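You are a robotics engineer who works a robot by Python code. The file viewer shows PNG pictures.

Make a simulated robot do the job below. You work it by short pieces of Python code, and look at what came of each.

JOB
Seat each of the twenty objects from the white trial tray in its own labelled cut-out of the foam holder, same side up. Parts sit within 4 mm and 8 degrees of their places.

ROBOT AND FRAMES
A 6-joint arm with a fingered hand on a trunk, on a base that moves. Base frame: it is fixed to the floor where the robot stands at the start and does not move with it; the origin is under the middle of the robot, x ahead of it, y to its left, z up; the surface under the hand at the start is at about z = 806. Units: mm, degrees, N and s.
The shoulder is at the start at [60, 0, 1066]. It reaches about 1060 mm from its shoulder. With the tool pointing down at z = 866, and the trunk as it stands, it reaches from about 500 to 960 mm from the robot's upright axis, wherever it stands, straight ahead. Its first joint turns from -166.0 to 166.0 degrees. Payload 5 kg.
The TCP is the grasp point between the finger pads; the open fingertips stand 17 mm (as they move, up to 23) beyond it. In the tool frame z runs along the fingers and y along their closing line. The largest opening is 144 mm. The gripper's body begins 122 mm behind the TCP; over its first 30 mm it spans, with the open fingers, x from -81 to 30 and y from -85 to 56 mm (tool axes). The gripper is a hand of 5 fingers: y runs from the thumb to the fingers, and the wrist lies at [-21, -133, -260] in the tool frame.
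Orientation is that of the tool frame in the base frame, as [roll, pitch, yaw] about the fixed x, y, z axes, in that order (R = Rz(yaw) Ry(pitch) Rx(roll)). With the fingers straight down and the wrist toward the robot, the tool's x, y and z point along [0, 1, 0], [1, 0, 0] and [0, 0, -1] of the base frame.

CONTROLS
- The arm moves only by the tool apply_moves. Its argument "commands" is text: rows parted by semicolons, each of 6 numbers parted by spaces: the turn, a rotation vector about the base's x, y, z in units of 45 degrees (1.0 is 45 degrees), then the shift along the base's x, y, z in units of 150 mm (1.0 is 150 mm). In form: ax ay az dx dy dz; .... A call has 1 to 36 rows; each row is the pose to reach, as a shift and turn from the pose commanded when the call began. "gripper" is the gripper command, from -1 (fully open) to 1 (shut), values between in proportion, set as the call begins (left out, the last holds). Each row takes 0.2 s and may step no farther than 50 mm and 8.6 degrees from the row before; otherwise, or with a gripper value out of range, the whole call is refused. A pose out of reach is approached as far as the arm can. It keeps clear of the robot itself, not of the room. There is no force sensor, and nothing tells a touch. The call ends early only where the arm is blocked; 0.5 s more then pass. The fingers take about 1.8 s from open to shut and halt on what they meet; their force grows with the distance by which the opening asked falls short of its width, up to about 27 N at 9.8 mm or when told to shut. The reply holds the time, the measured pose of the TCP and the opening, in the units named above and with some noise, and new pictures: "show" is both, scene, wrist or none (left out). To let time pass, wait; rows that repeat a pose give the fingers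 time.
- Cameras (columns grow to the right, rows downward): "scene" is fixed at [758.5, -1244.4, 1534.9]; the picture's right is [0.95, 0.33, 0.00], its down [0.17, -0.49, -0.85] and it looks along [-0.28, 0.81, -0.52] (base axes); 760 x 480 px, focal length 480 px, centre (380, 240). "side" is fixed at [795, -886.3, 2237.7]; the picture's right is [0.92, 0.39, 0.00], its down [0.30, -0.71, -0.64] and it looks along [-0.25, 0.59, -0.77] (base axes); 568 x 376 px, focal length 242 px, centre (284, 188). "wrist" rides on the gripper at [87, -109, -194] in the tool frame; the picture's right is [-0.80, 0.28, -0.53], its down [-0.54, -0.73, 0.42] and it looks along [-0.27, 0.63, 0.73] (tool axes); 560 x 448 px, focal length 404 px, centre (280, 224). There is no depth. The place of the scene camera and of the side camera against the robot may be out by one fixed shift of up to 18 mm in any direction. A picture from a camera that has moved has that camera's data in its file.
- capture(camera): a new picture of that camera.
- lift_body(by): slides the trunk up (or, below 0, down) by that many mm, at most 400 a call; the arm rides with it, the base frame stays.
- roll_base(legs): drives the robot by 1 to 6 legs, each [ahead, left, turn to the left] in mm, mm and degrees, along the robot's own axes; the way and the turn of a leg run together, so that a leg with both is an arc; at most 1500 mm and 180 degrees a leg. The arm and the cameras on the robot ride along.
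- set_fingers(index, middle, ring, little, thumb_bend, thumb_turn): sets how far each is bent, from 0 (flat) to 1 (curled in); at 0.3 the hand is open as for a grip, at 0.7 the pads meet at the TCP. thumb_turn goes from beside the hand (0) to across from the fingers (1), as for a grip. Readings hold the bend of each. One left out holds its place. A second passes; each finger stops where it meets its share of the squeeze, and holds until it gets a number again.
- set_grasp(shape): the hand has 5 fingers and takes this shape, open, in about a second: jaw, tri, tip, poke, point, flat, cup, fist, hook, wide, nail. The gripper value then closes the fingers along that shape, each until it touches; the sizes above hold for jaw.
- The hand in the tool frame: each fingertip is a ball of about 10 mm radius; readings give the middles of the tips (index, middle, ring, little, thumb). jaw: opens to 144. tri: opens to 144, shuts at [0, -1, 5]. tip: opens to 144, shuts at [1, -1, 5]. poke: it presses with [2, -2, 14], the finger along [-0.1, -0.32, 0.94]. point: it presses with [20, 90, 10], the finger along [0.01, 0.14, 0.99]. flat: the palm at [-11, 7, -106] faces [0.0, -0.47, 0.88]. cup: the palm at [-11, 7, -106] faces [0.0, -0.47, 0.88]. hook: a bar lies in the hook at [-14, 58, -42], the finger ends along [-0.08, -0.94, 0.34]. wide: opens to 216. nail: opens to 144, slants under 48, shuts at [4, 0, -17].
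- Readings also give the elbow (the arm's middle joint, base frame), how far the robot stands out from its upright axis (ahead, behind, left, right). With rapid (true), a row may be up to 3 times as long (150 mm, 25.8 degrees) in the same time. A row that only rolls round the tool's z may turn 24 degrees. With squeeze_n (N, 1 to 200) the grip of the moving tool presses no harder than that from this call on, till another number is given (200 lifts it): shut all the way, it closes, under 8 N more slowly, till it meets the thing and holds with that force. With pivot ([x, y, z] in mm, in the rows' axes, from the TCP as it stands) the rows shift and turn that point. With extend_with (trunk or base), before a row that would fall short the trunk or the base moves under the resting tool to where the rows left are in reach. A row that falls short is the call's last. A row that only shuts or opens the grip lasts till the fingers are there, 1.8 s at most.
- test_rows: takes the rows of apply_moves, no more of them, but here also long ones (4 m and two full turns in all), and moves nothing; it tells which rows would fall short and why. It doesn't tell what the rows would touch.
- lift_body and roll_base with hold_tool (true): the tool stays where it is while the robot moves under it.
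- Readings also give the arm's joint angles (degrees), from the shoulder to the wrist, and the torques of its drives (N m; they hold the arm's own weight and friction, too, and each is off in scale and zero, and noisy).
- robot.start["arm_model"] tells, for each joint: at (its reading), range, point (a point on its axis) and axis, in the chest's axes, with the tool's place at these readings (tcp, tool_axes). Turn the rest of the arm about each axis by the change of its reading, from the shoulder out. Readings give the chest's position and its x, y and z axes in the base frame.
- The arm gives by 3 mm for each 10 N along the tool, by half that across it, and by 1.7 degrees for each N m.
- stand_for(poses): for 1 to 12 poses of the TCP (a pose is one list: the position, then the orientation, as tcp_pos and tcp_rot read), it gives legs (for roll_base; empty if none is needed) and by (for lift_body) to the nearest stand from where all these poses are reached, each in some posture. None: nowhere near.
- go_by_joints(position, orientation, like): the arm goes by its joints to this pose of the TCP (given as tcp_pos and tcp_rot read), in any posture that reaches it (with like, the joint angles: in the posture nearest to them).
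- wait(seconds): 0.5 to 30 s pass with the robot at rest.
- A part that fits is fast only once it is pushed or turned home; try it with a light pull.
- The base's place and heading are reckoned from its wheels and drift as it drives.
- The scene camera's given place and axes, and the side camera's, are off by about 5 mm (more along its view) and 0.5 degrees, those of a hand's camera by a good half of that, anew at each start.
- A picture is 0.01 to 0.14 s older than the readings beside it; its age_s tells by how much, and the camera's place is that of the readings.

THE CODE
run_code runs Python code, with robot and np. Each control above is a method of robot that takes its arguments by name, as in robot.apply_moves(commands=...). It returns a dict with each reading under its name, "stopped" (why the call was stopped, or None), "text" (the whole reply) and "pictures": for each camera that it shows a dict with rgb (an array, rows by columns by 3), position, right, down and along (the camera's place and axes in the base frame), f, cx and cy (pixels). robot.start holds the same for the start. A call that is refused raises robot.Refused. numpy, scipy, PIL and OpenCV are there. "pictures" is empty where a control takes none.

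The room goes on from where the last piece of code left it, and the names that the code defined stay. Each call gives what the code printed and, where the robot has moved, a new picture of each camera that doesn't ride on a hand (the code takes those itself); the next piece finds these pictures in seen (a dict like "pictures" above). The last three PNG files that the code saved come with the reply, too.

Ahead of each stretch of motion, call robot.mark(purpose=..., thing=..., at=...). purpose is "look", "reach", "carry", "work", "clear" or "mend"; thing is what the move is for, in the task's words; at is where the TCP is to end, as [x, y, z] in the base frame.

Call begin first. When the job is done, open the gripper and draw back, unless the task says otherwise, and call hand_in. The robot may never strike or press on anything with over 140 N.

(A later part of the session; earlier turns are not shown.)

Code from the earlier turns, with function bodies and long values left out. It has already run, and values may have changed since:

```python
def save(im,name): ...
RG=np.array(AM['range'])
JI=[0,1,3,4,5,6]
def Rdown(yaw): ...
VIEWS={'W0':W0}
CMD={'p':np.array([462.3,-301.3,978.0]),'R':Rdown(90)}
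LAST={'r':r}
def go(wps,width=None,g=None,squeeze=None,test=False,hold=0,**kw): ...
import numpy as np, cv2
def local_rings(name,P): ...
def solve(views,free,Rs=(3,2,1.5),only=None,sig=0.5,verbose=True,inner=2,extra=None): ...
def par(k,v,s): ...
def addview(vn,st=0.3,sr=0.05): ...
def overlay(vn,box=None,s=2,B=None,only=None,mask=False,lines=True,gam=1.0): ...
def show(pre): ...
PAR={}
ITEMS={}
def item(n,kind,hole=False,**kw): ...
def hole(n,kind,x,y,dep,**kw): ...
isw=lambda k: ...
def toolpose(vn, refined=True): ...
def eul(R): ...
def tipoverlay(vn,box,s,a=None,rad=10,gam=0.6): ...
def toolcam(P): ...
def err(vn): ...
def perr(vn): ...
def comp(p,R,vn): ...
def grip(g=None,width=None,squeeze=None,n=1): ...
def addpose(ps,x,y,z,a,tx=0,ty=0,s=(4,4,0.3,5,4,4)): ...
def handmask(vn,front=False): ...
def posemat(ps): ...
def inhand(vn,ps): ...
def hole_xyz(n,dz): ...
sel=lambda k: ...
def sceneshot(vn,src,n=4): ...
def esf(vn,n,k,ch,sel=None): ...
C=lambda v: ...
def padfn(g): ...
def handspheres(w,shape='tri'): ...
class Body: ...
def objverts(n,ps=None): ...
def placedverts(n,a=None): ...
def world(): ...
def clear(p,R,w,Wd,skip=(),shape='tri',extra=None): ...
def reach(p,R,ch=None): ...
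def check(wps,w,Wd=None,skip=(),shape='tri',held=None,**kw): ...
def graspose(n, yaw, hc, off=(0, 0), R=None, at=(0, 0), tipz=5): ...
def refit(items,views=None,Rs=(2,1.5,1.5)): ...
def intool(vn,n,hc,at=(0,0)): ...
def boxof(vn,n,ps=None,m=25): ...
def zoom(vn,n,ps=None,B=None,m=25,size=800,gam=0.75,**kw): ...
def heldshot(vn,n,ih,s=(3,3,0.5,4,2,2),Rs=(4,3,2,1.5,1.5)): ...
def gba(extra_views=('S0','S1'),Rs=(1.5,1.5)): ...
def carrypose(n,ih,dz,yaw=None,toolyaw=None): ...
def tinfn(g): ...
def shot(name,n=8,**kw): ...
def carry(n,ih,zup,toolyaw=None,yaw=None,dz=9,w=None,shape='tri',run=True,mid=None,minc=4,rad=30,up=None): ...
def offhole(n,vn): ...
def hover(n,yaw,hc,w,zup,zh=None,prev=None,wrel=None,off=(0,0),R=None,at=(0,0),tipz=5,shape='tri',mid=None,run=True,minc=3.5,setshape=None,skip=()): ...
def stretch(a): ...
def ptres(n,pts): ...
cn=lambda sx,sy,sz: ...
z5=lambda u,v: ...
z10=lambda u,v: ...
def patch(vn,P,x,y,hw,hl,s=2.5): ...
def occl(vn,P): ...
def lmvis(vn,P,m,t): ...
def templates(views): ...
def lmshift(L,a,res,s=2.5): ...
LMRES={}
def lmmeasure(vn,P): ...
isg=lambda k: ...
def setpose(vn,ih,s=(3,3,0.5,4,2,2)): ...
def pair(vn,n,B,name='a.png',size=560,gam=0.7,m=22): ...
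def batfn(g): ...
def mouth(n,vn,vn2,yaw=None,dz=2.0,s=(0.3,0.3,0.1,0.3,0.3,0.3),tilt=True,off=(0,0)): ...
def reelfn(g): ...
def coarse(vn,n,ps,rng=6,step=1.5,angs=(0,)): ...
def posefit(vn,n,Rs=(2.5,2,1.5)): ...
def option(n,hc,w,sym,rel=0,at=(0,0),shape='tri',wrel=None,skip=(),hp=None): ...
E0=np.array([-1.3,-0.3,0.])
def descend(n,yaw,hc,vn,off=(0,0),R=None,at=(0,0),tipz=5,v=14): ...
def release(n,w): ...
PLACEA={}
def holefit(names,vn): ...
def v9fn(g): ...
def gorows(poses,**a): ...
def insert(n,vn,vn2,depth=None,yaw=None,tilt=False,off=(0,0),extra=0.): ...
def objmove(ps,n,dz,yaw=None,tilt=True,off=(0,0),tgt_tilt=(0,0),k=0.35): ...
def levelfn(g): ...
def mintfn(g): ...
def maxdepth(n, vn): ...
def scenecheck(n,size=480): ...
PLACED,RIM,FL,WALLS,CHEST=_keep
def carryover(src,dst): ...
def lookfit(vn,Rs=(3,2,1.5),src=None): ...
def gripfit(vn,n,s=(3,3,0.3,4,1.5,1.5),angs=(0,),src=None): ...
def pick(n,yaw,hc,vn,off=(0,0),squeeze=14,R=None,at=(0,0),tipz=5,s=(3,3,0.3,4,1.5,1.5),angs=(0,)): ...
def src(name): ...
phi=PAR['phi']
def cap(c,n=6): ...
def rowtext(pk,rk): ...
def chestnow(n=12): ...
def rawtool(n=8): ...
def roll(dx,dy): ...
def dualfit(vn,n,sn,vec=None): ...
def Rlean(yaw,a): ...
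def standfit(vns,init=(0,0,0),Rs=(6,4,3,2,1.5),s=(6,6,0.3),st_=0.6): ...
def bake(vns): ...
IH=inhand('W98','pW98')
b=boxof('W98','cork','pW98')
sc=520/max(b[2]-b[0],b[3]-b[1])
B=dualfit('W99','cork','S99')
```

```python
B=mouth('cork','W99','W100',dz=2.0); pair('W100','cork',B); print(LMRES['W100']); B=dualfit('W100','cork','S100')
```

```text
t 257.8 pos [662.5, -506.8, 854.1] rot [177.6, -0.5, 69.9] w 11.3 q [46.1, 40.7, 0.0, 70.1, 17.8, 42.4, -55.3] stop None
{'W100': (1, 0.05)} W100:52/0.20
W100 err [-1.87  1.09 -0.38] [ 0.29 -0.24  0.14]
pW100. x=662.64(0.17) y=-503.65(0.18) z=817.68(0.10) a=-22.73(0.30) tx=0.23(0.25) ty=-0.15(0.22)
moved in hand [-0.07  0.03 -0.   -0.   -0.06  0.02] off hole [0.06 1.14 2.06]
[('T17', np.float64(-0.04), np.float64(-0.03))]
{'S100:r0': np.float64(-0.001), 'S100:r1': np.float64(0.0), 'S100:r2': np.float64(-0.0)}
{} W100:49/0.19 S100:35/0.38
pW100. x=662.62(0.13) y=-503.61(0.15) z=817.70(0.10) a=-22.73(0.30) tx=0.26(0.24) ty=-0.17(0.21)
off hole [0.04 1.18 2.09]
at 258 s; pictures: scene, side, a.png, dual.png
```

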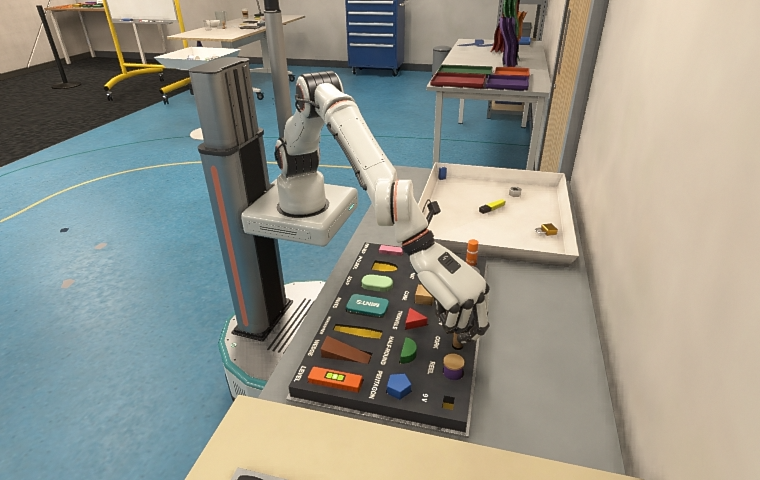

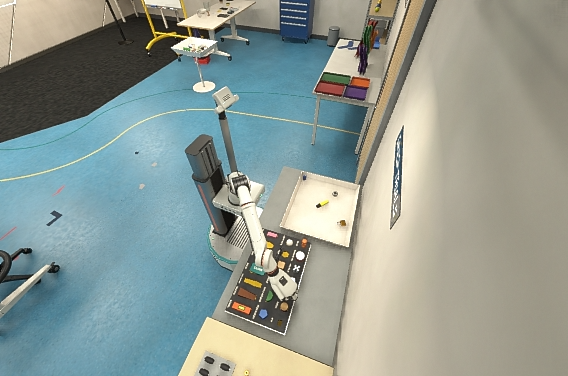

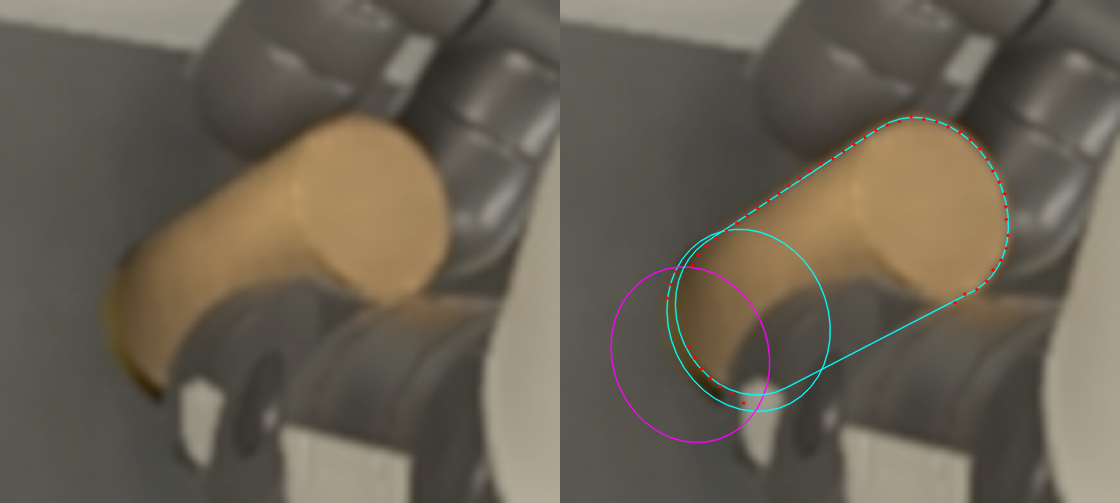

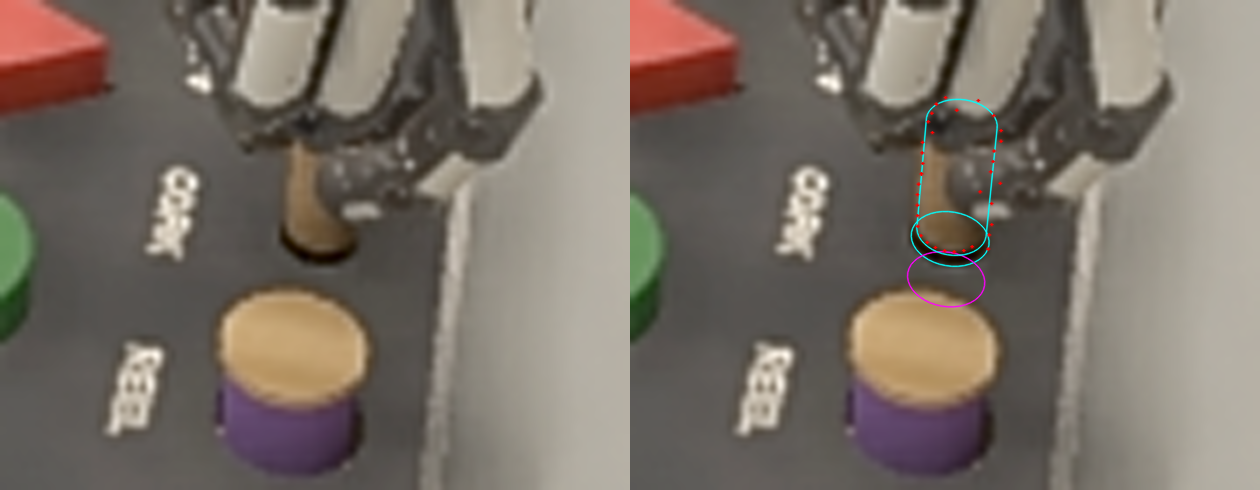

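```python
insert('cork','W100','W101',depth=16.0,off=(0.1,-0.4))
```

```text
t 259.2 pos [663.8, -506.3, 835.3] rot [177.6, -0.5, 70.0] w 11.0 q [46.1, 41.9, 0.0, 70.8, 19.7, 40.4, -56.4] stop None
[[12.5, 15.1, 6.5], [-12.3, 15.5, 6.1], [-34.9, -7.6, -90.4], [-52.0, -9.0, -98.7], [0.6, -17.0, 4.2]] [-0.4 -0.3  0.1  0.5 -0.   0.1  0. ]
W101 err [-0.89  0.79 -2.4 ] [ 0.19 -0.23  0.2 ]
if unslipped, base at [  0.84  -0.28 -18.16]
at 259 s; pictures: scene, side, ins.png
```

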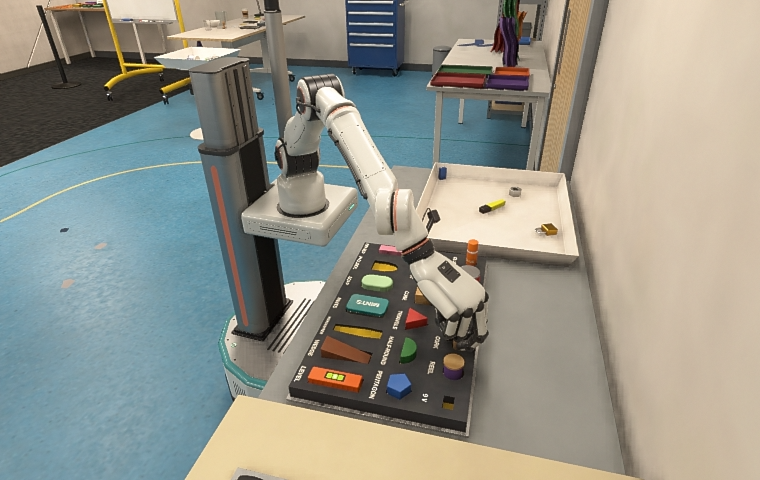

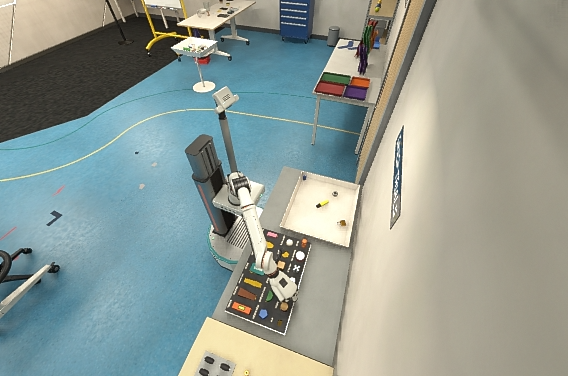

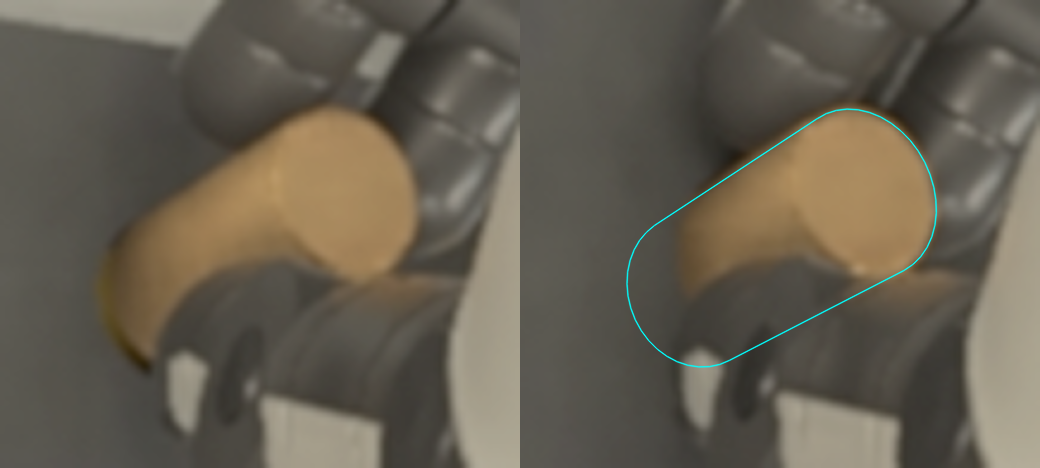

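```python
release('cork',30); scenecheck('cork')
hover('nut',77.6,14.5,52,(890,880),mid=[([730,-250,903],Rdown(74),120)],skip=('cork',),run=False)
```

```text
t 260.7 pos [663.4, -506.5, 835.5] rot [177.6, -0.5, 69.9] w 29.8 q [46.1, 41.8, 0.0, 70.8, 19.7, 40.4, -56.5] stop None
[[12.7, 25.5, 6.5], [-11.6, 25.2, 5.4], [-35.7, -9.0, -81.9], [-51.4, -12.6, -89.9], [0.1, -27.0, 4.7]] [0.62, 0.62, 0.97, 0.98, 0.62, 1.0]
clearance (16.7, 'nut', 'thumb', [709.0, 309.0, 832.0]) unreach []
at grasp (58.1, 'hl', 'curl') True [-32.  35.   0.  86. -54.  45.  62.] target [707.8 308.6 806.4]
at 261 s; pictures: scene, side, rel.png, sc.png
```

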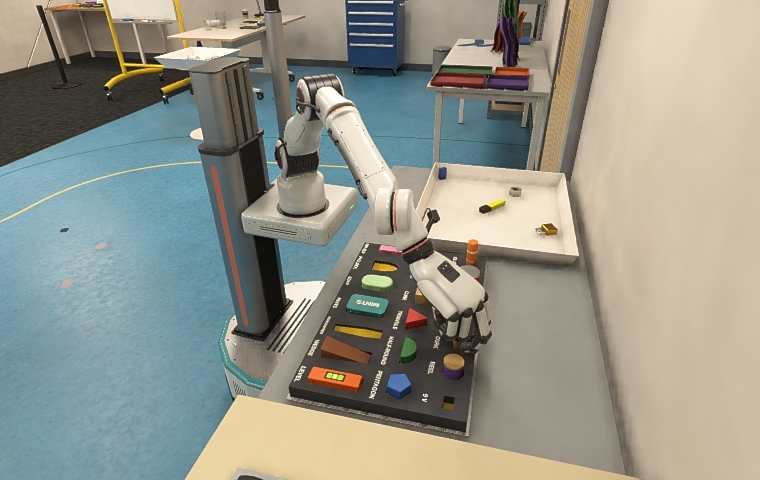

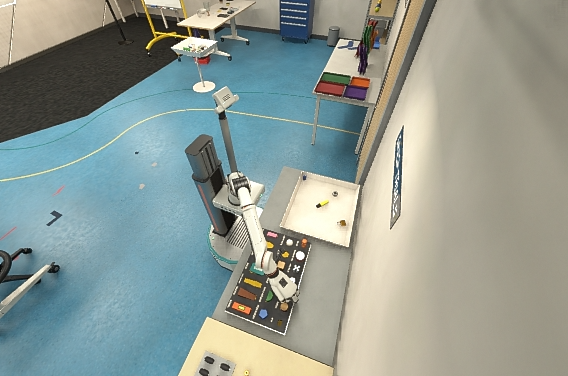

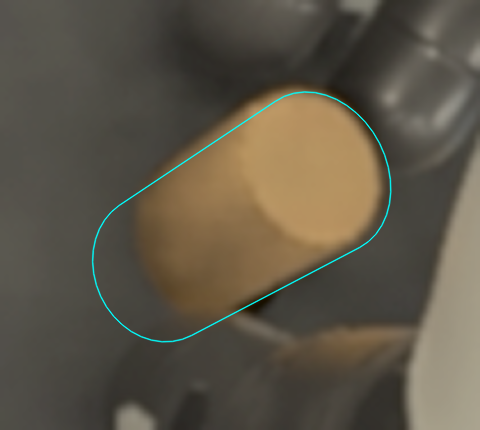

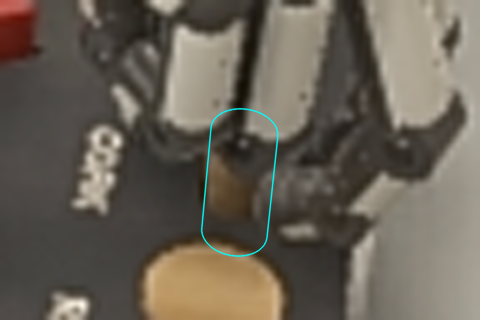

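```python
if hover('nut',77.6,14.5,52,(890,880),mid=[([730,-250,903],Rdown(74),120)],skip=('cork',)):
    B=lookfit('W102',Rs=(4,3,2,1.5)); B=refit(['nut']); intool('W102','nut',14.5)
    b=boxof('W102','nut',None,45); save(overlay('W102',b,700/max(b[2]-b[0],b[3]-b[1]),B=B,gam=0.9),'a.png'); scenecheck('cork')
```

```text
clearance (16.7, 'nut', 'thumb', [709.0, 309.0, 832.0]) unreach []
at grasp (58.1, 'hl', 'curl') True [-32.  35.   0.  86. -54.  45.  62.] target [707.8 308.6 806.4]
t 266.4 pos [711.2, 306.6, 832.7] rot [-179.8, -0.2, 77.1] w 49.9 q [-31.6, 32.6, 0.0, 85.6, -52.1, 47.4, 58.0] stop None
[[13.3, 36.6, 6.0], [-12.6, 35.6, 5.6], [-35.3, -9.6, -77.5], [-52.5, -12.0, -86.7], [-0.3, -36.7, 3.4]]
{} W102:90/0.23
W102 err [-2.8   0.59 -0.69] [ 0.2   0.16 -0.21]
nut. x=707.76(0.03) y=308.60(0.03) a=-12.37(0.18) R=21.04(0.02) h=20.15(0.06)
nut in tool [-0.7  1.8 29.9]
at 266 s; pictures: scene, side, a.png, sc.png
```

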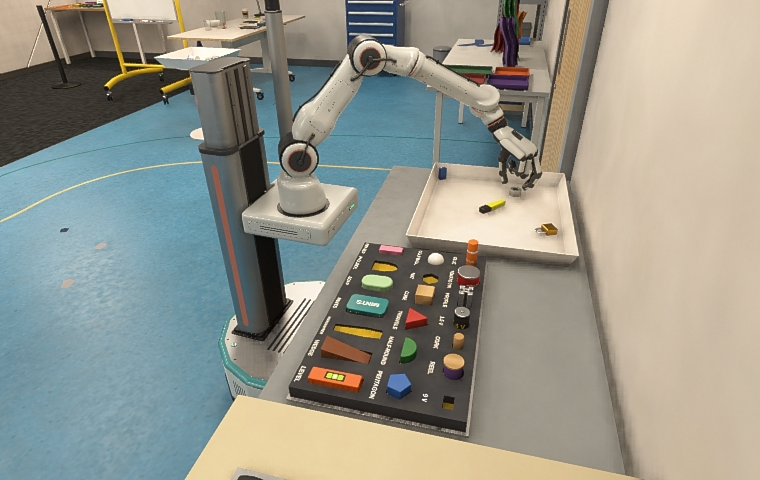

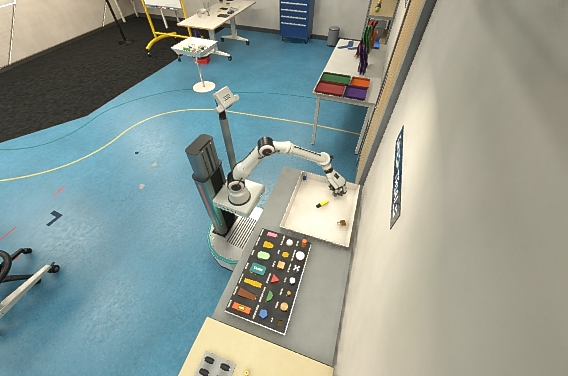

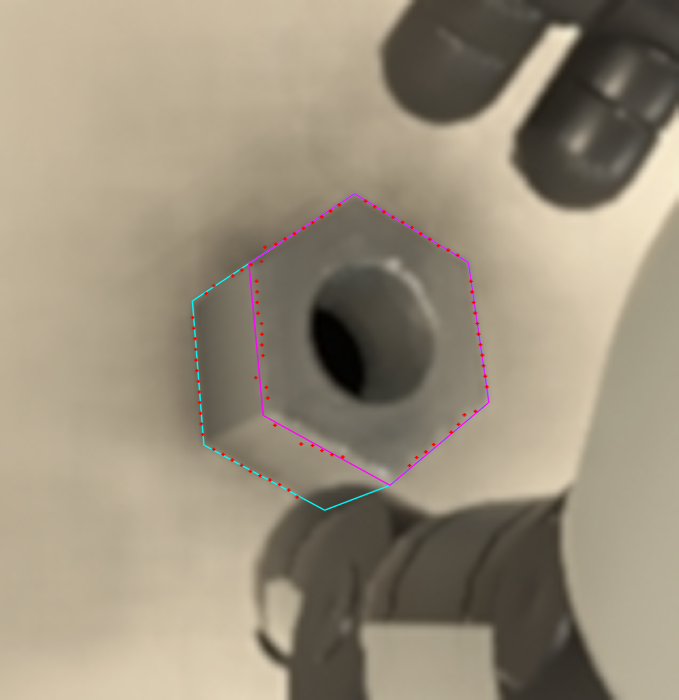

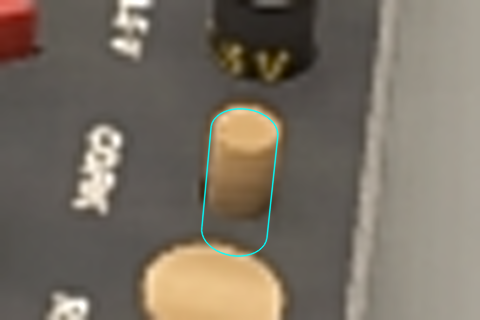

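```python
IH=pick('nut',77.6,14.5,'W102',off=(0,-0.5),squeeze=15,angs=(-6,-3,0,3,6)); print(LAST['r']['fingertips'])
```

```text
t 267.3 pos [712.1, 305.0, 805.8] rot [-179.8, -0.2, 77.1] w 49.9 q [-31.6, 34.4, 0.0, 86.6, -53.6, 44.9, 61.5] stop None
{} W103:100/0.46
W103 err [-3.8   0.78  0.55] [ 0.1   0.19 -0.13]
nut in tool [-0.3  1.6  5.5]
t 268.8 pos [711.8, 305.0, 805.5] rot [-179.8, -0.2, 77.1] w 33.1 q [-31.6, 34.4, 0.0, 86.6, -53.7, 44.9, 61.6] stop None
[[13.5, 26.3, 4.5], [-13.6, 25.8, 4.7], [-35.3, -9.5, -86.2], [-51.4, -11.2, -93.5], [0.5, -25.6, 3.6]] [0.61, 0.62, 0.98, 1.0, 0.61, 1.0]
W104 err [-4.15  0.97 -0.25] [ 0.09  0.2  -0.13]
coarse [979.9  -1.5   0.    0. ]
{} W104:66/0.38
pW104. x=705.85(0.23) y=308.79(0.21) z=786.96(0.28) a=-10.90(0.78) tx=0.72(0.47) ty=2.05(0.83)
nut. x=707.76(0.03) y=308.60(0.03) a=-12.37(0.18) R=21.04(0.02) h=20.15(0.06)
in hand [-0.63  0.12 19.15]
[[13.5, 26.3, 4.5], [-13.6, 25.8, 4.7], [-35.3, -9.5, -86.2], [-51.4, -11.2, -93.5], [0.5, -25.6, 3.6]]
at 269 s; pictures: scene, side, grip.png
```

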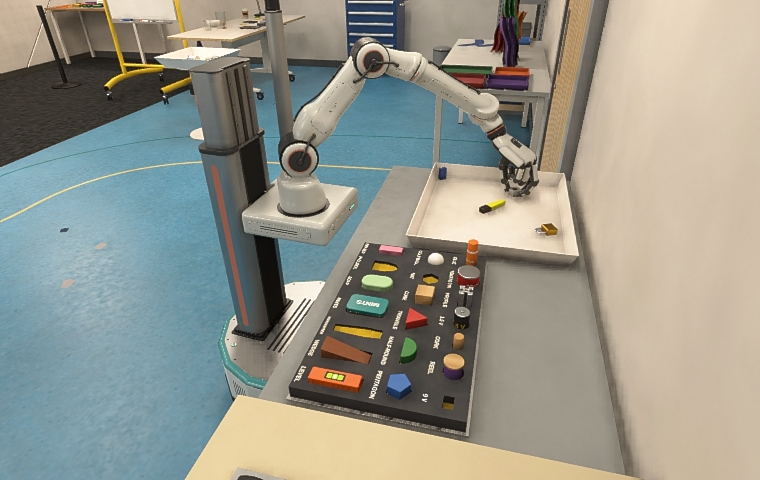

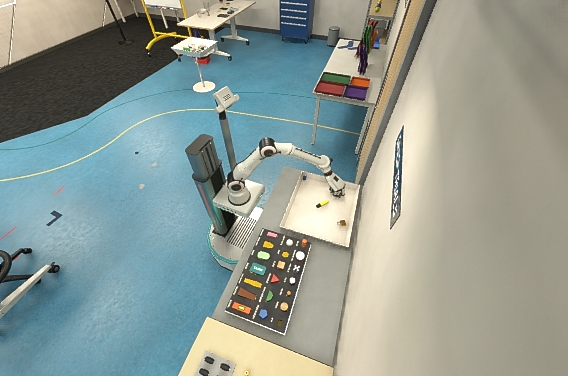

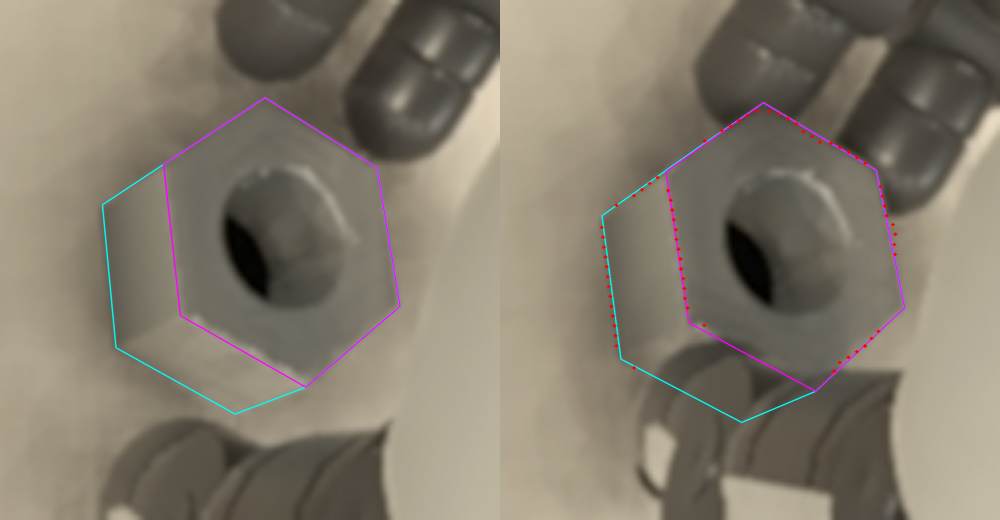

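```python
for k in('tx','ty'): par('pW104.'+k,0,0.3)
VIEWS['W104']['skip']=set(); solve(['W104'],lambda k:k.startswith('pW104.'),Rs=(2,1.5),inner=1); VIEWS['W104']['skip']={'nut'}; show('pW104.'); IH=inhand('W104','pW104'); print(IH[0])
for mid in ([([545,-170,888],Rdown(45),100)],[([530,-170,885],Rdown(42),100)],None):
    carry('nut',IH,(880,880),yaw=phi-60,dz=8,w=36,mid=mid,run=False)
```

```text
{} W104:81/0.38
pW104. x=706.00(0.19) y=308.67(0.18) z=786.93(0.28) a=-10.10(0.78) tx=0.12(0.28) ty=0.12(0.29)
[-0.71358255  0.29105404 19.1764711 ]
clearance (12.0, 'cube', 'fing', [556.0, -293.0, 843.0]) unreach []
tool [ 556. -293.  843.] [-1.7992e+02  4.0000e-02  3.1850e+01]
clearance (12.0, 'cube', 'fing', [556.0, -293.0, 843.0]) unreach []
tool [ 556. -293.  843.] [-1.7992e+02  4.0000e-02  3.1850e+01]
clearance (-3.2, 'glue', 'fing', [589.0, -164.0, 880.0]) unreach []
tool [ 556. -293.  843.] [-1.7992e+02  4.0000e-02  3.1850e+01]
at 269 s; pictures: none, as the robot has not moved
```

```python
if carry('nut',IH,(880,880),yaw=phi-60,dz=8,w=36,mid=[([538,-170,888],Rdown(43),100)]):
    B=heldshot('W105','nut',IH,s=(2,2,0.4,4,1,1)); templates(['W105']); holefit(['h_nut'],'W105'); pair('W105','nut',B); print(inhand('W105','pW105')[0],maxdepth('nut','W105'))
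```

```text
clearance (12.0, 'cube', 'fing', [556.0, -293.0, 843.0]) unreach []
tool [ 556. -293.  843.] [-1.7992e+02  4.0000e-02  3.1850e+01]
t 273.8 pos [556.3, -294.8, 843.8] rot [180.0, -0.4, 31.7] w 32.1 q [25.2, 9.0, 0.0, 117.8, -52.1, 32.1, 59.9] stop None
[[12.1, 25.6, 4.6], [-12.2, 25.8, 4.8], [-35.8, -5.5, -92.7], [-52.0, -7.8, -100.0], [0.5, -25.6, 3.6]]
{'W105': (3, 0.12)} W105:93/0.32
W105 err [-1.39 -0.82  1.02] [ 0.12 -0.42  0.3 ]
pW105. x=554.52(0.16) y=-293.43(0.29) z=824.45(0.35) a=-55.33(0.65) tx=1.77(0.40) ty=0.19(0.59)
moved in hand [ 0.31  0.59 -0.19  0.1   1.67  0.61] off hole [0.36 0.11 8.84]
h_nut. x=554.32(0.02) y=-293.30(0.02) dep=9.66(0.08) R=22.48(0.02)
W105 err [-1.38 -0.86  0.95] [ 0.12 -0.42  0.29]
off hole [ 0.21 -0.16  8.76] yaw -59.61
[-0.14354983 -0.04533674 19.35874651] 4.7978000884207175
at 274 s; pictures: scene, side, a.png
```

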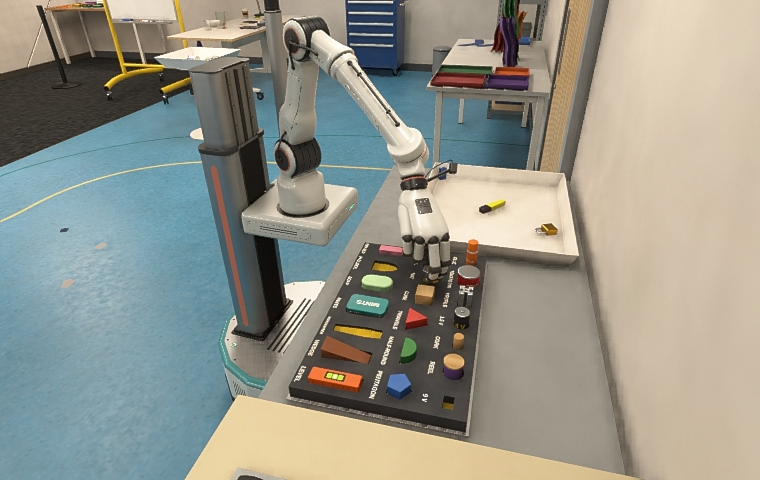

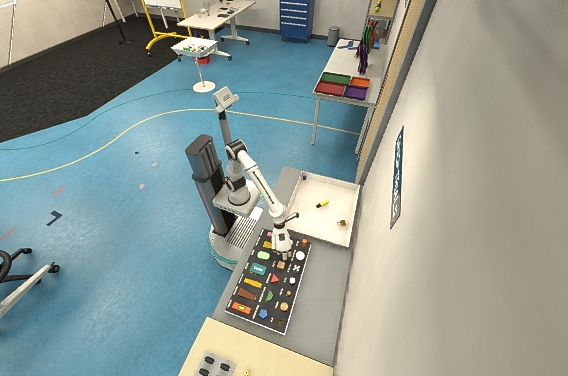

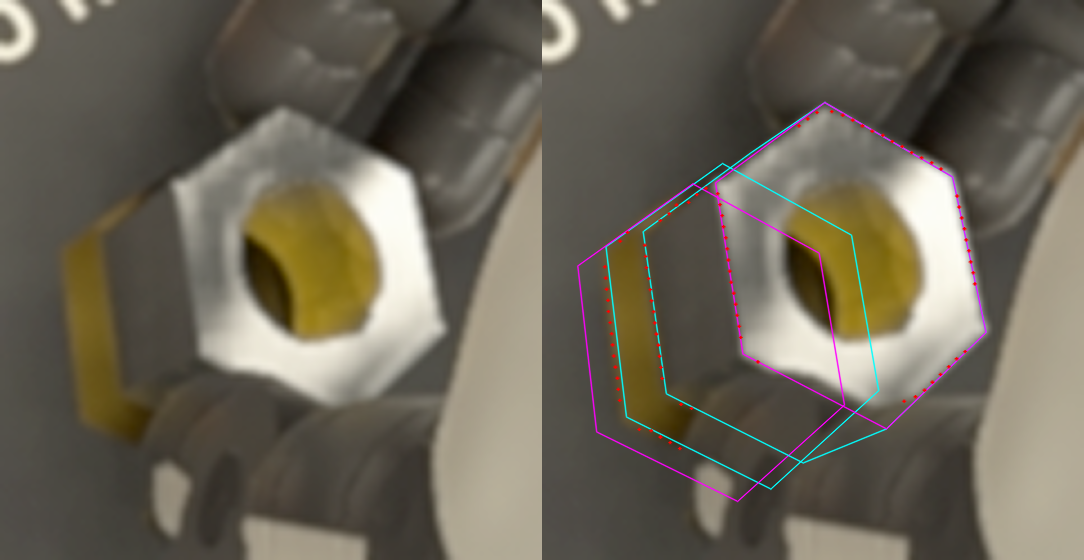

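```python
PLACEA['nut']=-60
insert('nut','W105','W106',depth=5.0,yaw=phi-60)
```

```text
t 275.0 pos [555.2, -294.6, 831.3] rot [-179.8, -0.4, 31.2] w 32.2 q [25.0, 10.2, 0.0, 118.3, -54.4, 31.2, 63.5] stop None
[[12.1, 25.6, 4.6], [-12.2, 25.8, 4.8], [-35.8, -5.5, -92.7], [-52.0, -7.8, -100.0], [-1.3, -26.0, 4.6]] [-0.3  0.8 -0.1  1.1  0.3  0.4 -0.1]
W106 err [-1.34 -0.12  1.77] [ 0.16 -0.26  0.11]
if unslipped, base at [-0.07  0.54 -3.84]
at 275 s; pictures: scene, side, ins.png
```

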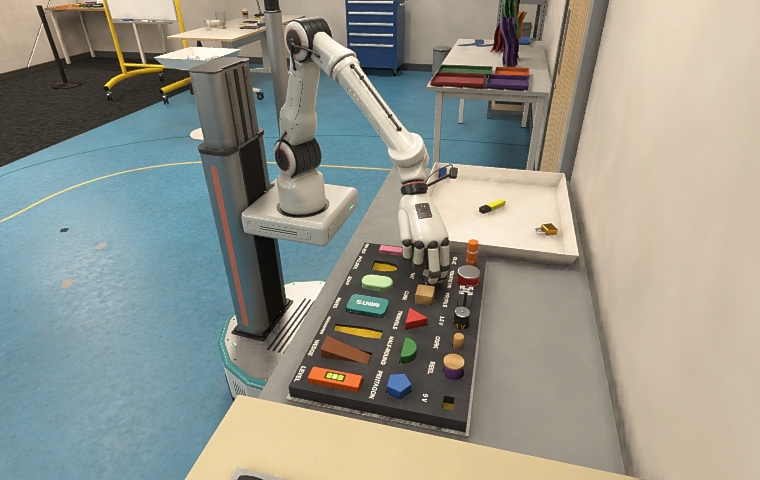

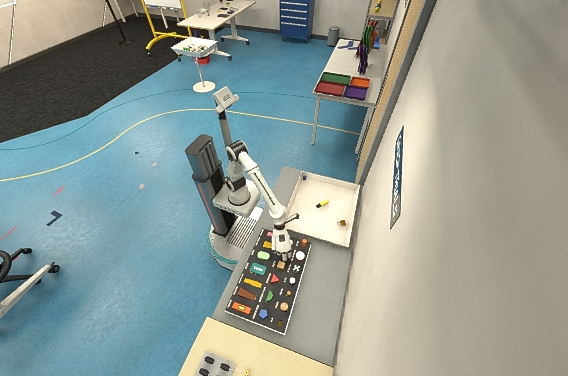

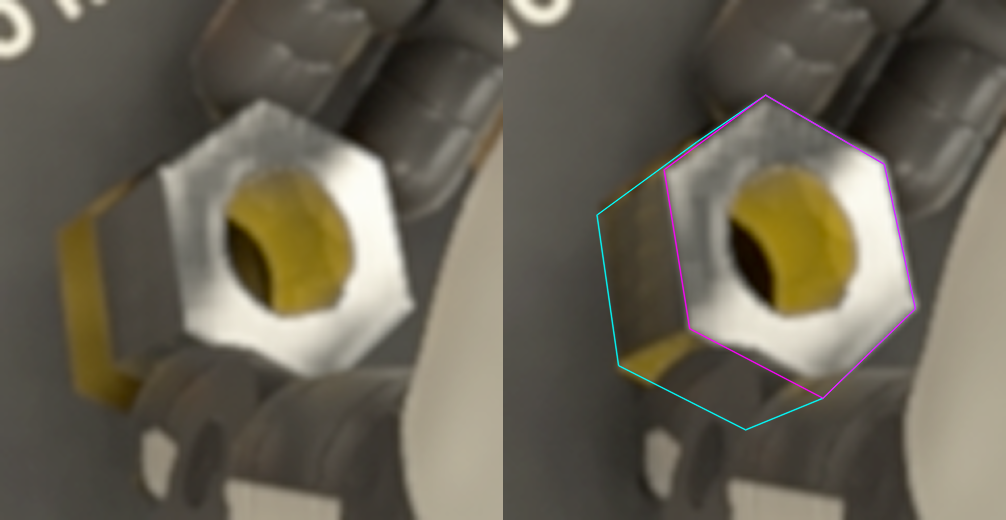

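```python
release('nut',44); scenecheck('nut'); show('padlock.'); print(ITEMS['padlock'])
print({k:np.round(v,1).tolist() for k,v in local_rings('padlock',PAR).items() if len(v)<30})
hover('padlock',30.4,13,54,(890,880),at=(-15,0),mid=[([545,-150,895],Rdown(31),80)],skip=('nut',),run=False)
```

```text
t 276.5 pos [555.1, -294.9, 831.5] rot [-179.9, -0.4, 31.3] w 47.2 q [25.1, 10.2, 0.0, 118.4, -54.6, 31.0, 63.6] stop None
[[12.4, 33.4, 6.5], [-11.8, 33.4, 6.5], [-36.6, -10.5, -80.1], [-50.6, -12.4, -88.3], [0.0, -34.2, 4.2]] [0.56, 0.57, 0.96, 0.97, 0.56, 1.0]
padlock. x=814.22(0.10) y=72.98(0.06) a=210.35(0.20) l=31.55(0.15) w=38.40(0.08) h=17.72(0.07)
{'kind': 'pad', 'hole': False, 'fn': <function padfn at 0x7f3d5273d080>, 'vec': [0.8, 0.2, -1.1]}
{'_occ': [[-0.5, 15.0, 5.9], [-0.5, -15.0, 5.9], [22.0, 15.0, 5.9], [22.0, -15.0, 5.9], [31.0, 6.0, 5.9], [31.0, -6.0, 5.9], [-0.5, 15.0, 11.9], [-0.5, -15.0, 11.9], [22.0, 15.0, 11.9], [22.0, -15.0, 11.9], [31.0, 6.0, 11.9], [31.0, -6.0, 11.9]]}
clearance (1.8, 'cube', 'fing', [556.0, -293.0, 829.0]) unreach []
at grasp (5.9, 'wall0', 'fing') True [-16.  53.   0.  56. -62.  78.  68.] target [827.2  80.6 804.9]
at 276 s; pictures: scene, side, rel.png, sc.png
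```

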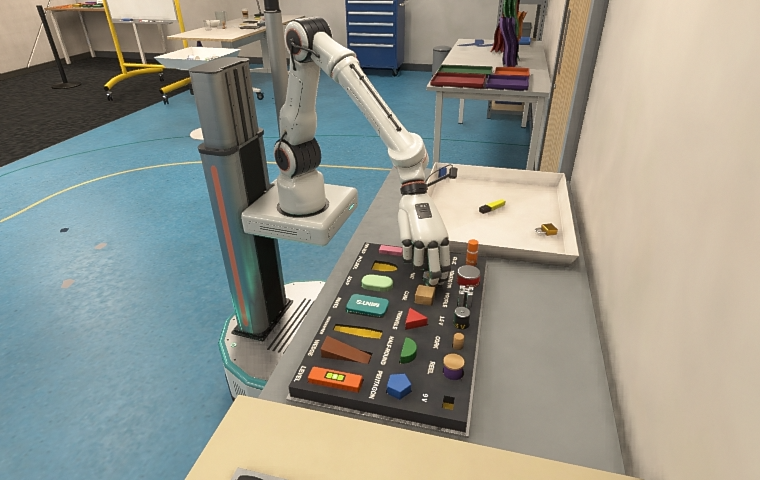

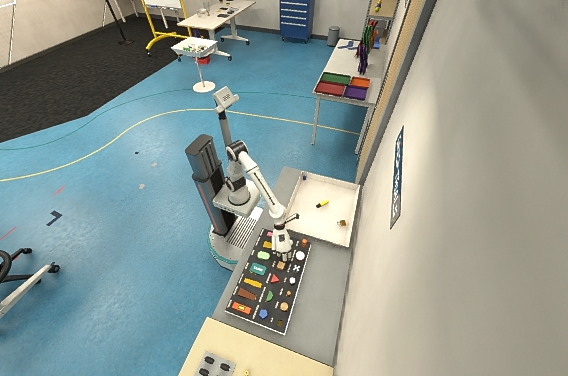

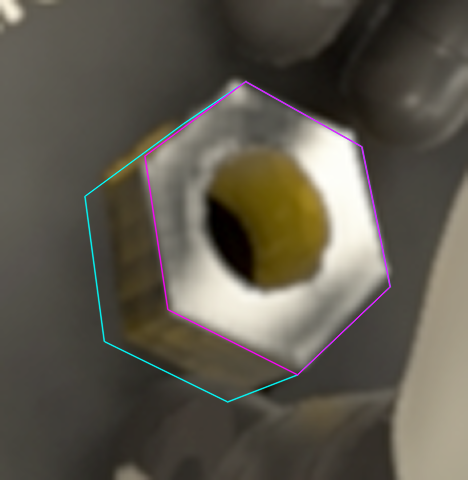

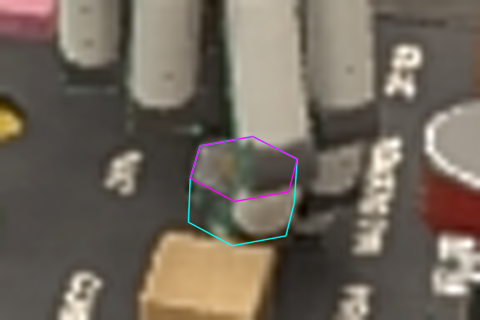

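```python
p=VIEWS['Rnut']; addpose('pRn',*hole_xyz('nut',-PAR['h_nut.dep']),phi-60,0,0,(2,2,3,5,4,4)); p['posed']=[('nut','pRn')]; p['skip']=set()
import copy
it0=copy.copy(ITEMS['nut']); ITEMS['nut']['opt']={'top':{}}
B=solve(['Rnut'],lambda k:k.startswith('pRn.'),Rs=(3,2,1.5,1.5),inner=1,only=['nut']); show('pRn.'); print(posemat('pRn')[0]-hole_xyz('nut',0)); ITEMS['nut']=it0; perr('Rnut'); print(LMRES.get('Rnut'))
b=boxof('Rnut','nut','pRn',20); sc=520/max(b[2]-b[0],b[3]-b[1])
p['placed']=p['placed']-{'nut'}
save(np.hstack([overlay('Rnut',b,sc,gam=0.7,lines=False),overlay('Rnut',b,sc,B=B,gam=0.7)]),'a.png')
```

```text
{} Rnut:69/0.07
pRn. x=554.71(0.23) y=-295.36(0.70) z=802.73(0.82) a=-51.87(0.58) tx=0.09(0.58) ty=0.04(0.62)
[  0.39570144  -2.05235873 -12.88003106]
Rnut err [-1.34 -0.25  1.66] [ 0.2  -0.45  0.13]
[('T23', np.float64(-0.08), np.float64(-0.25)), ('T24', np.float64(-0.02), np.float64(-0.15)), ('T25', np.float64(0.01), np.float64(0.15))]
at 276 s; pictures: a.png
```

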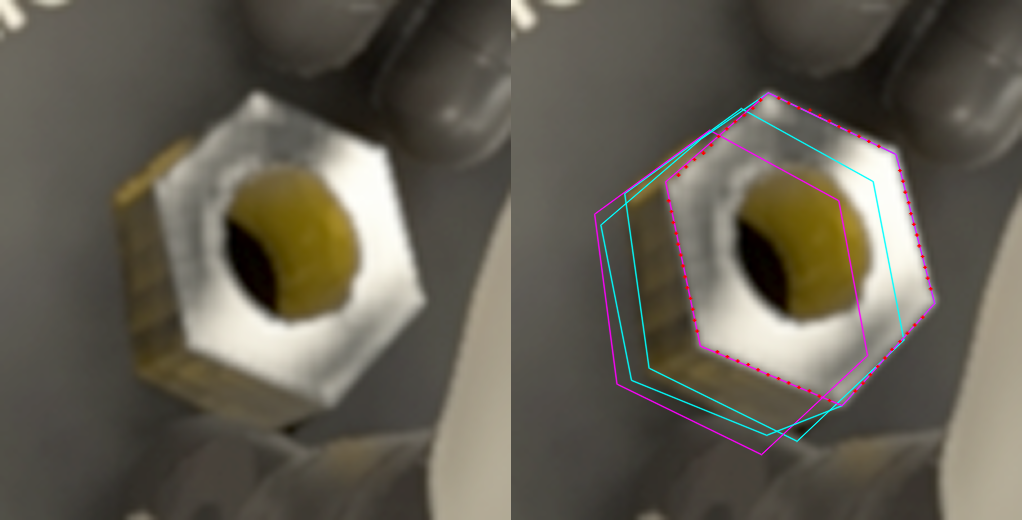

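```python
VIEWS['Rnut']['placed']|={'nut'}
if hover('padlock',30.4,13,52,(890,880),at=(-14.5,0),mid=[([552,-150,895],Rdown(31),80)],skip=('nut',),minc=2.4):
    B=lookfit('W107',Rs=(4,3,2,1.5)); B=refit(['padlock']); intool('W107','padlock',13,(-14.5,0))
    b=boxof('W107','padlock',None,55); save(overlay('W107',b,800/max(b[2]-b[0],b[3]-b[1]),B=B,gam=0.9),'a.png'); scenecheck('nut')
```

```text
clearance (2.2, 'cube', 'fing', [556.0, -293.0, 829.0]) unreach []
at grasp (6.7, 'wall0', 'fing') True [-15.  53.   0.  56. -62.  78.  68.] target [826.7  80.3 804.9]
at 276 s; pictures: none, as the robot has not moved
```

```python
if hover('padlock',30.4,13,51,(890,880),at=(-14.5,0),mid=[([552,-150,895],Rdown(31),80)],skip=('nut',),minc=2.4):
    B=lookfit('W107',Rs=(4,3,2,1.5)); B=refit(['padlock']); intool('W107','padlock',13,(-14.5,0))
    b=boxof('W107','padlock',None,55); save(overlay('W107',b,800/max(b[2]-b[0],b[3]-b[1]),B=B,gam=0.9),'a.png'); scenecheck('nut')
```

```text
clearance (2.4, 'cube', 'fing', [556.0, -293.0, 829.0]) unreach []
at grasp (6.8, 'wall0', 'fing') True [-15.  53.   0.  56. -62.  78.  68.] target [826.7  80.3 804.9]
t 280.5 pos [828.8, 77.2, 828.1] rot [-179.9, 0.0, 30.3] w 50.8 q [-15.2, 50.8, 0.0, 55.6, -61.7, 80.1, 65.4] stop None
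[[13.2, 34.5, 6.4], [-11.9, 35.3, 4.8], [-35.1, -10.3, -79.4], [-51.6, -12.4, -88.1], [-0.5, -37.1, 3.1]]
{} W107:58/0.24
W107 err [-2.78 -1.08 -2.36] [-0.06 -0.05  0.37]
padlock. x=814.10(0.04) y=72.98(0.04) a=210.14(0.13) l=31.56(0.11) w=38.42(0.06) h=17.77(0.05)
padlock in tool [ 1.6  0.  27.4]
at 281 s; pictures: scene, side, a.png, sc.png
```

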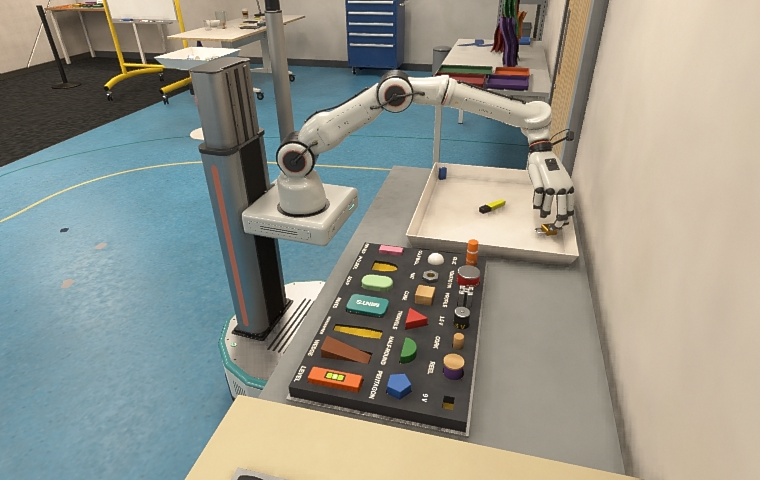

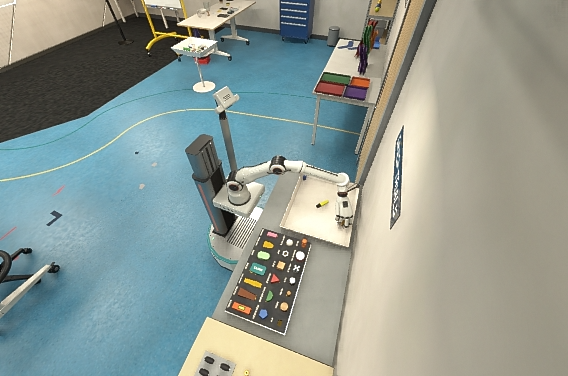

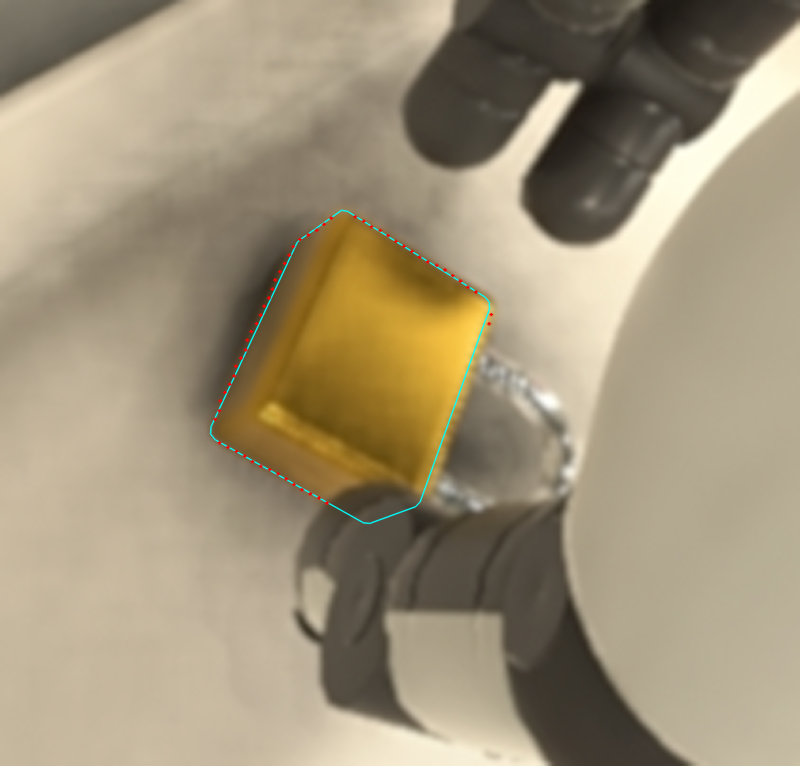

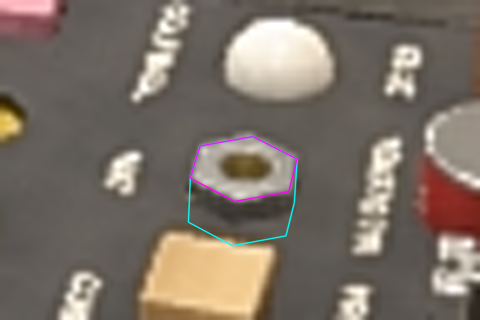

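```python
IH=pick('padlock',30.2,13.3,'W107',off=(-0.5,-0.5),at=(-14.5,0),squeeze=20,s=(3,3,0.3,4,0.7,0.7),angs=(-3,0,3)); print(LAST['r']['fingertips'])
```

```text
t 281.5 pos [831.5, 76.9, 807.0] rot [-180.0, 0.0, 29.9] w 50.8 q [-15.3, 52.7, 0.0, 55.6, -61.7, 78.7, 67.5] stop None
{} W108:58/0.30
W108 err [-2.57 -1.88 -2.  ] [-0.06  0.14 -0.03]
padlock in tool [ 0.8 -1.2  3.6]
t 282.6 pos [831.3, 76.8, 806.9] rot [179.9, 0.0, 29.8] w 36.9 q [-15.3, 52.6, 0.0, 55.7, -61.7, 78.7, 67.6] stop None
[[12.2, 26.4, 5.8], [-11.9, 26.8, 5.1], [-34.2, -10.5, -82.0], [-51.1, -11.5, -90.9], [-0.5, -29.2, 4.2]] [0.61, 0.61, 0.97, 0.98, 0.59, 1.0]
W109 err [-2.49 -1.59 -1.74] [-0.06  0.12 -0.06]
coarse [783.1   0.    1.5   0. ]
{} W109:58/0.24
pW109. x=813.70(0.15) y=74.32(0.28) z=786.92(0.29) a=210.61(0.47) tx=-0.08(0.64) ty=-0.10(0.64)
padlock. x=814.10(0.04) y=72.98(0.04) a=210.14(0.13) l=31.56(0.11) w=38.42(0.06) h=17.77(0.05)
in hand [-13.57  -2.38  17.2 ]
[[12.2, 26.4, 5.8], [-11.9, 26.8, 5.1], [-34.2, -10.5, -82.0], [-51.1, -11.5, -90.9], [-0.5, -29.2, 4.2]]
at 283 s; pictures: scene, side, grip.png
```

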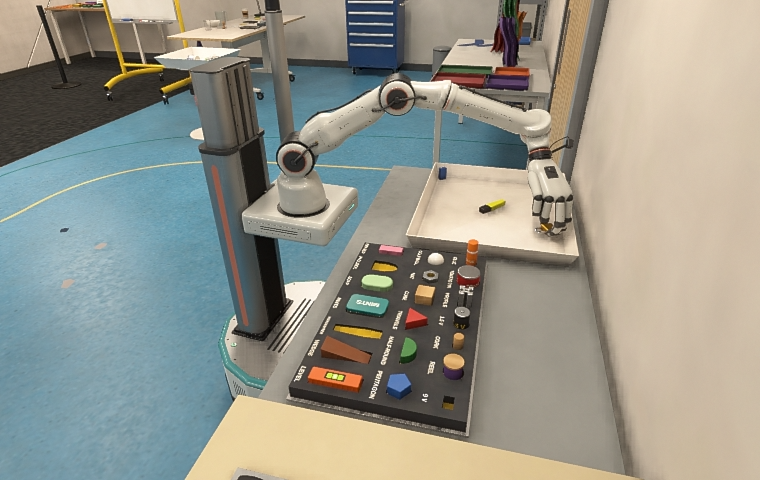

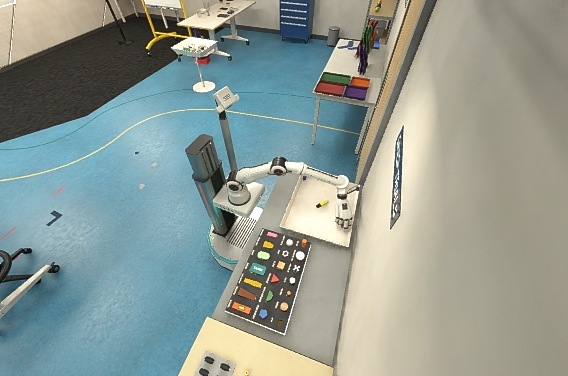

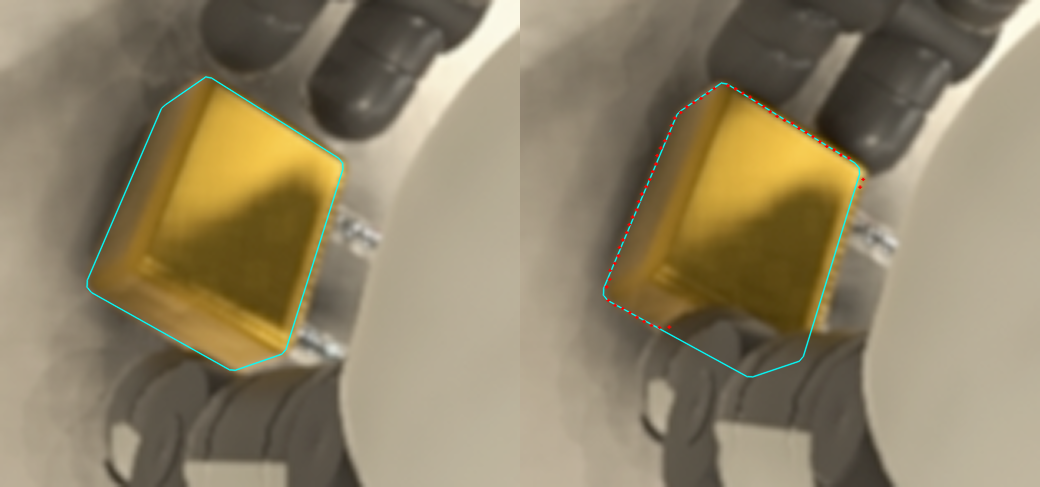

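```python
ph,Rp=carrypose('padlock',IH,7,yaw=phi); print(ph,eul(Rp))
jobs={'pad place':(ph-[0,0,9],Rp),'hl pick':graspose('hl',53.1,10.7),'v9 pick':graspose('v9',41,35),'v9 place':(hole_xyz('v9',22),Rdown(90+phi))}
for ch in ([0,-200],[0,-215],[-15,-205],[-30,-195],[-30,-210]):
    s=''
    for k,(p,R) in jobs.items():
        c=np.r_[ch,975.5]; q=reach(p,R,c)[1]; s+=' %s %s m%d q3=%d/%d|'%(k,all(reach(p+[0,0,d],R,c)[0] for d in(0,70)),min((q-RG[:,0])[JI].min(),(RG[:,1]-q)[JI].min()),q[3],reach(p+[0,0,70],R,c)[1][3])
    print(ch,s)
SH=np.r_[np.array([-15,-205])-CHEST[0][:2],0]; pre=np.r_[(ph-E0-SH)[:2],878]
wps=[(CMD['p']+[-8,0,80],CMD['R'],35),(pre,Rp)]
print(SH,pre,check(wps,39,held=('padlock',IH))); print(go(wps,test=True,v0=8,v1=8,acc=11))
def heldpts(n,ih):
    V=np.vstack(list(local_rings(n,PAR).values())); b=Body(V); V=b.t.data[::max(1,len(b.t.data)//400)]; return np.c_[V@ih[1].T+ih[0],np.zeros(len(V))]
Wd=world(); ex=heldpts('padlock',IH); print(min(clear(pre+SH*t,Rp,39,Wd,extra=ex) for t in np.linspace(0,1,30)))
```

```text
[ 416.90682372 -275.22974258  839.76336218] [-179.87    0.18 -176.19]
[0, -200]  pad place True m8 q3=119/115| hl pick True m71 q3=75/71| v9 pick True m52 q3=54/47| v9 place True m60 q3=62/56|
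[0, -215]  pad place True m10 q3=121/116| hl pick True m70 q3=72/68| v9 pick True m46 q3=48/40| v9 place True m64 q3=66/60|
[-15, -205]  pad place True m9 q3=117/113| hl pick True m69 q3=71/67| v9 pick True m47 q3=49/42| v9 place True m58 q3=60/54|
[-30, -195]  pad place True m9 q3=114/110| hl pick True m68 q3=70/66| v9 pick True m48 q3=50/43| v9 place True m51 q3=53/46|
[-30, -210]  pad place True m11 q3=115/111| hl pick True m64 q3=66/62| v9 pick True m42 q3=44/35| v9 place True m55 q3=57/51|
clearance (6.8, 'wall0', 'fing', [829.0, 81.0, 806.0]) unreach []
[ -15.44050359 -200.78966838    0.        ] [433.64732731 -74.1400742  878.        ] (6.8, True)
('every row is in reach\nfingertips at the last pose, as now bent (base frame): [[420.0, -51.0, 872.0], [444.0, -48.0, 873.0], [470.0, -84.0, 960.0], [486.0, -84.0, 969.0], [436.0, -105.0, 874.0]]', 25)
(30.9, 'wall2', 'obj')
at 283 s; pictures: scene, side
```

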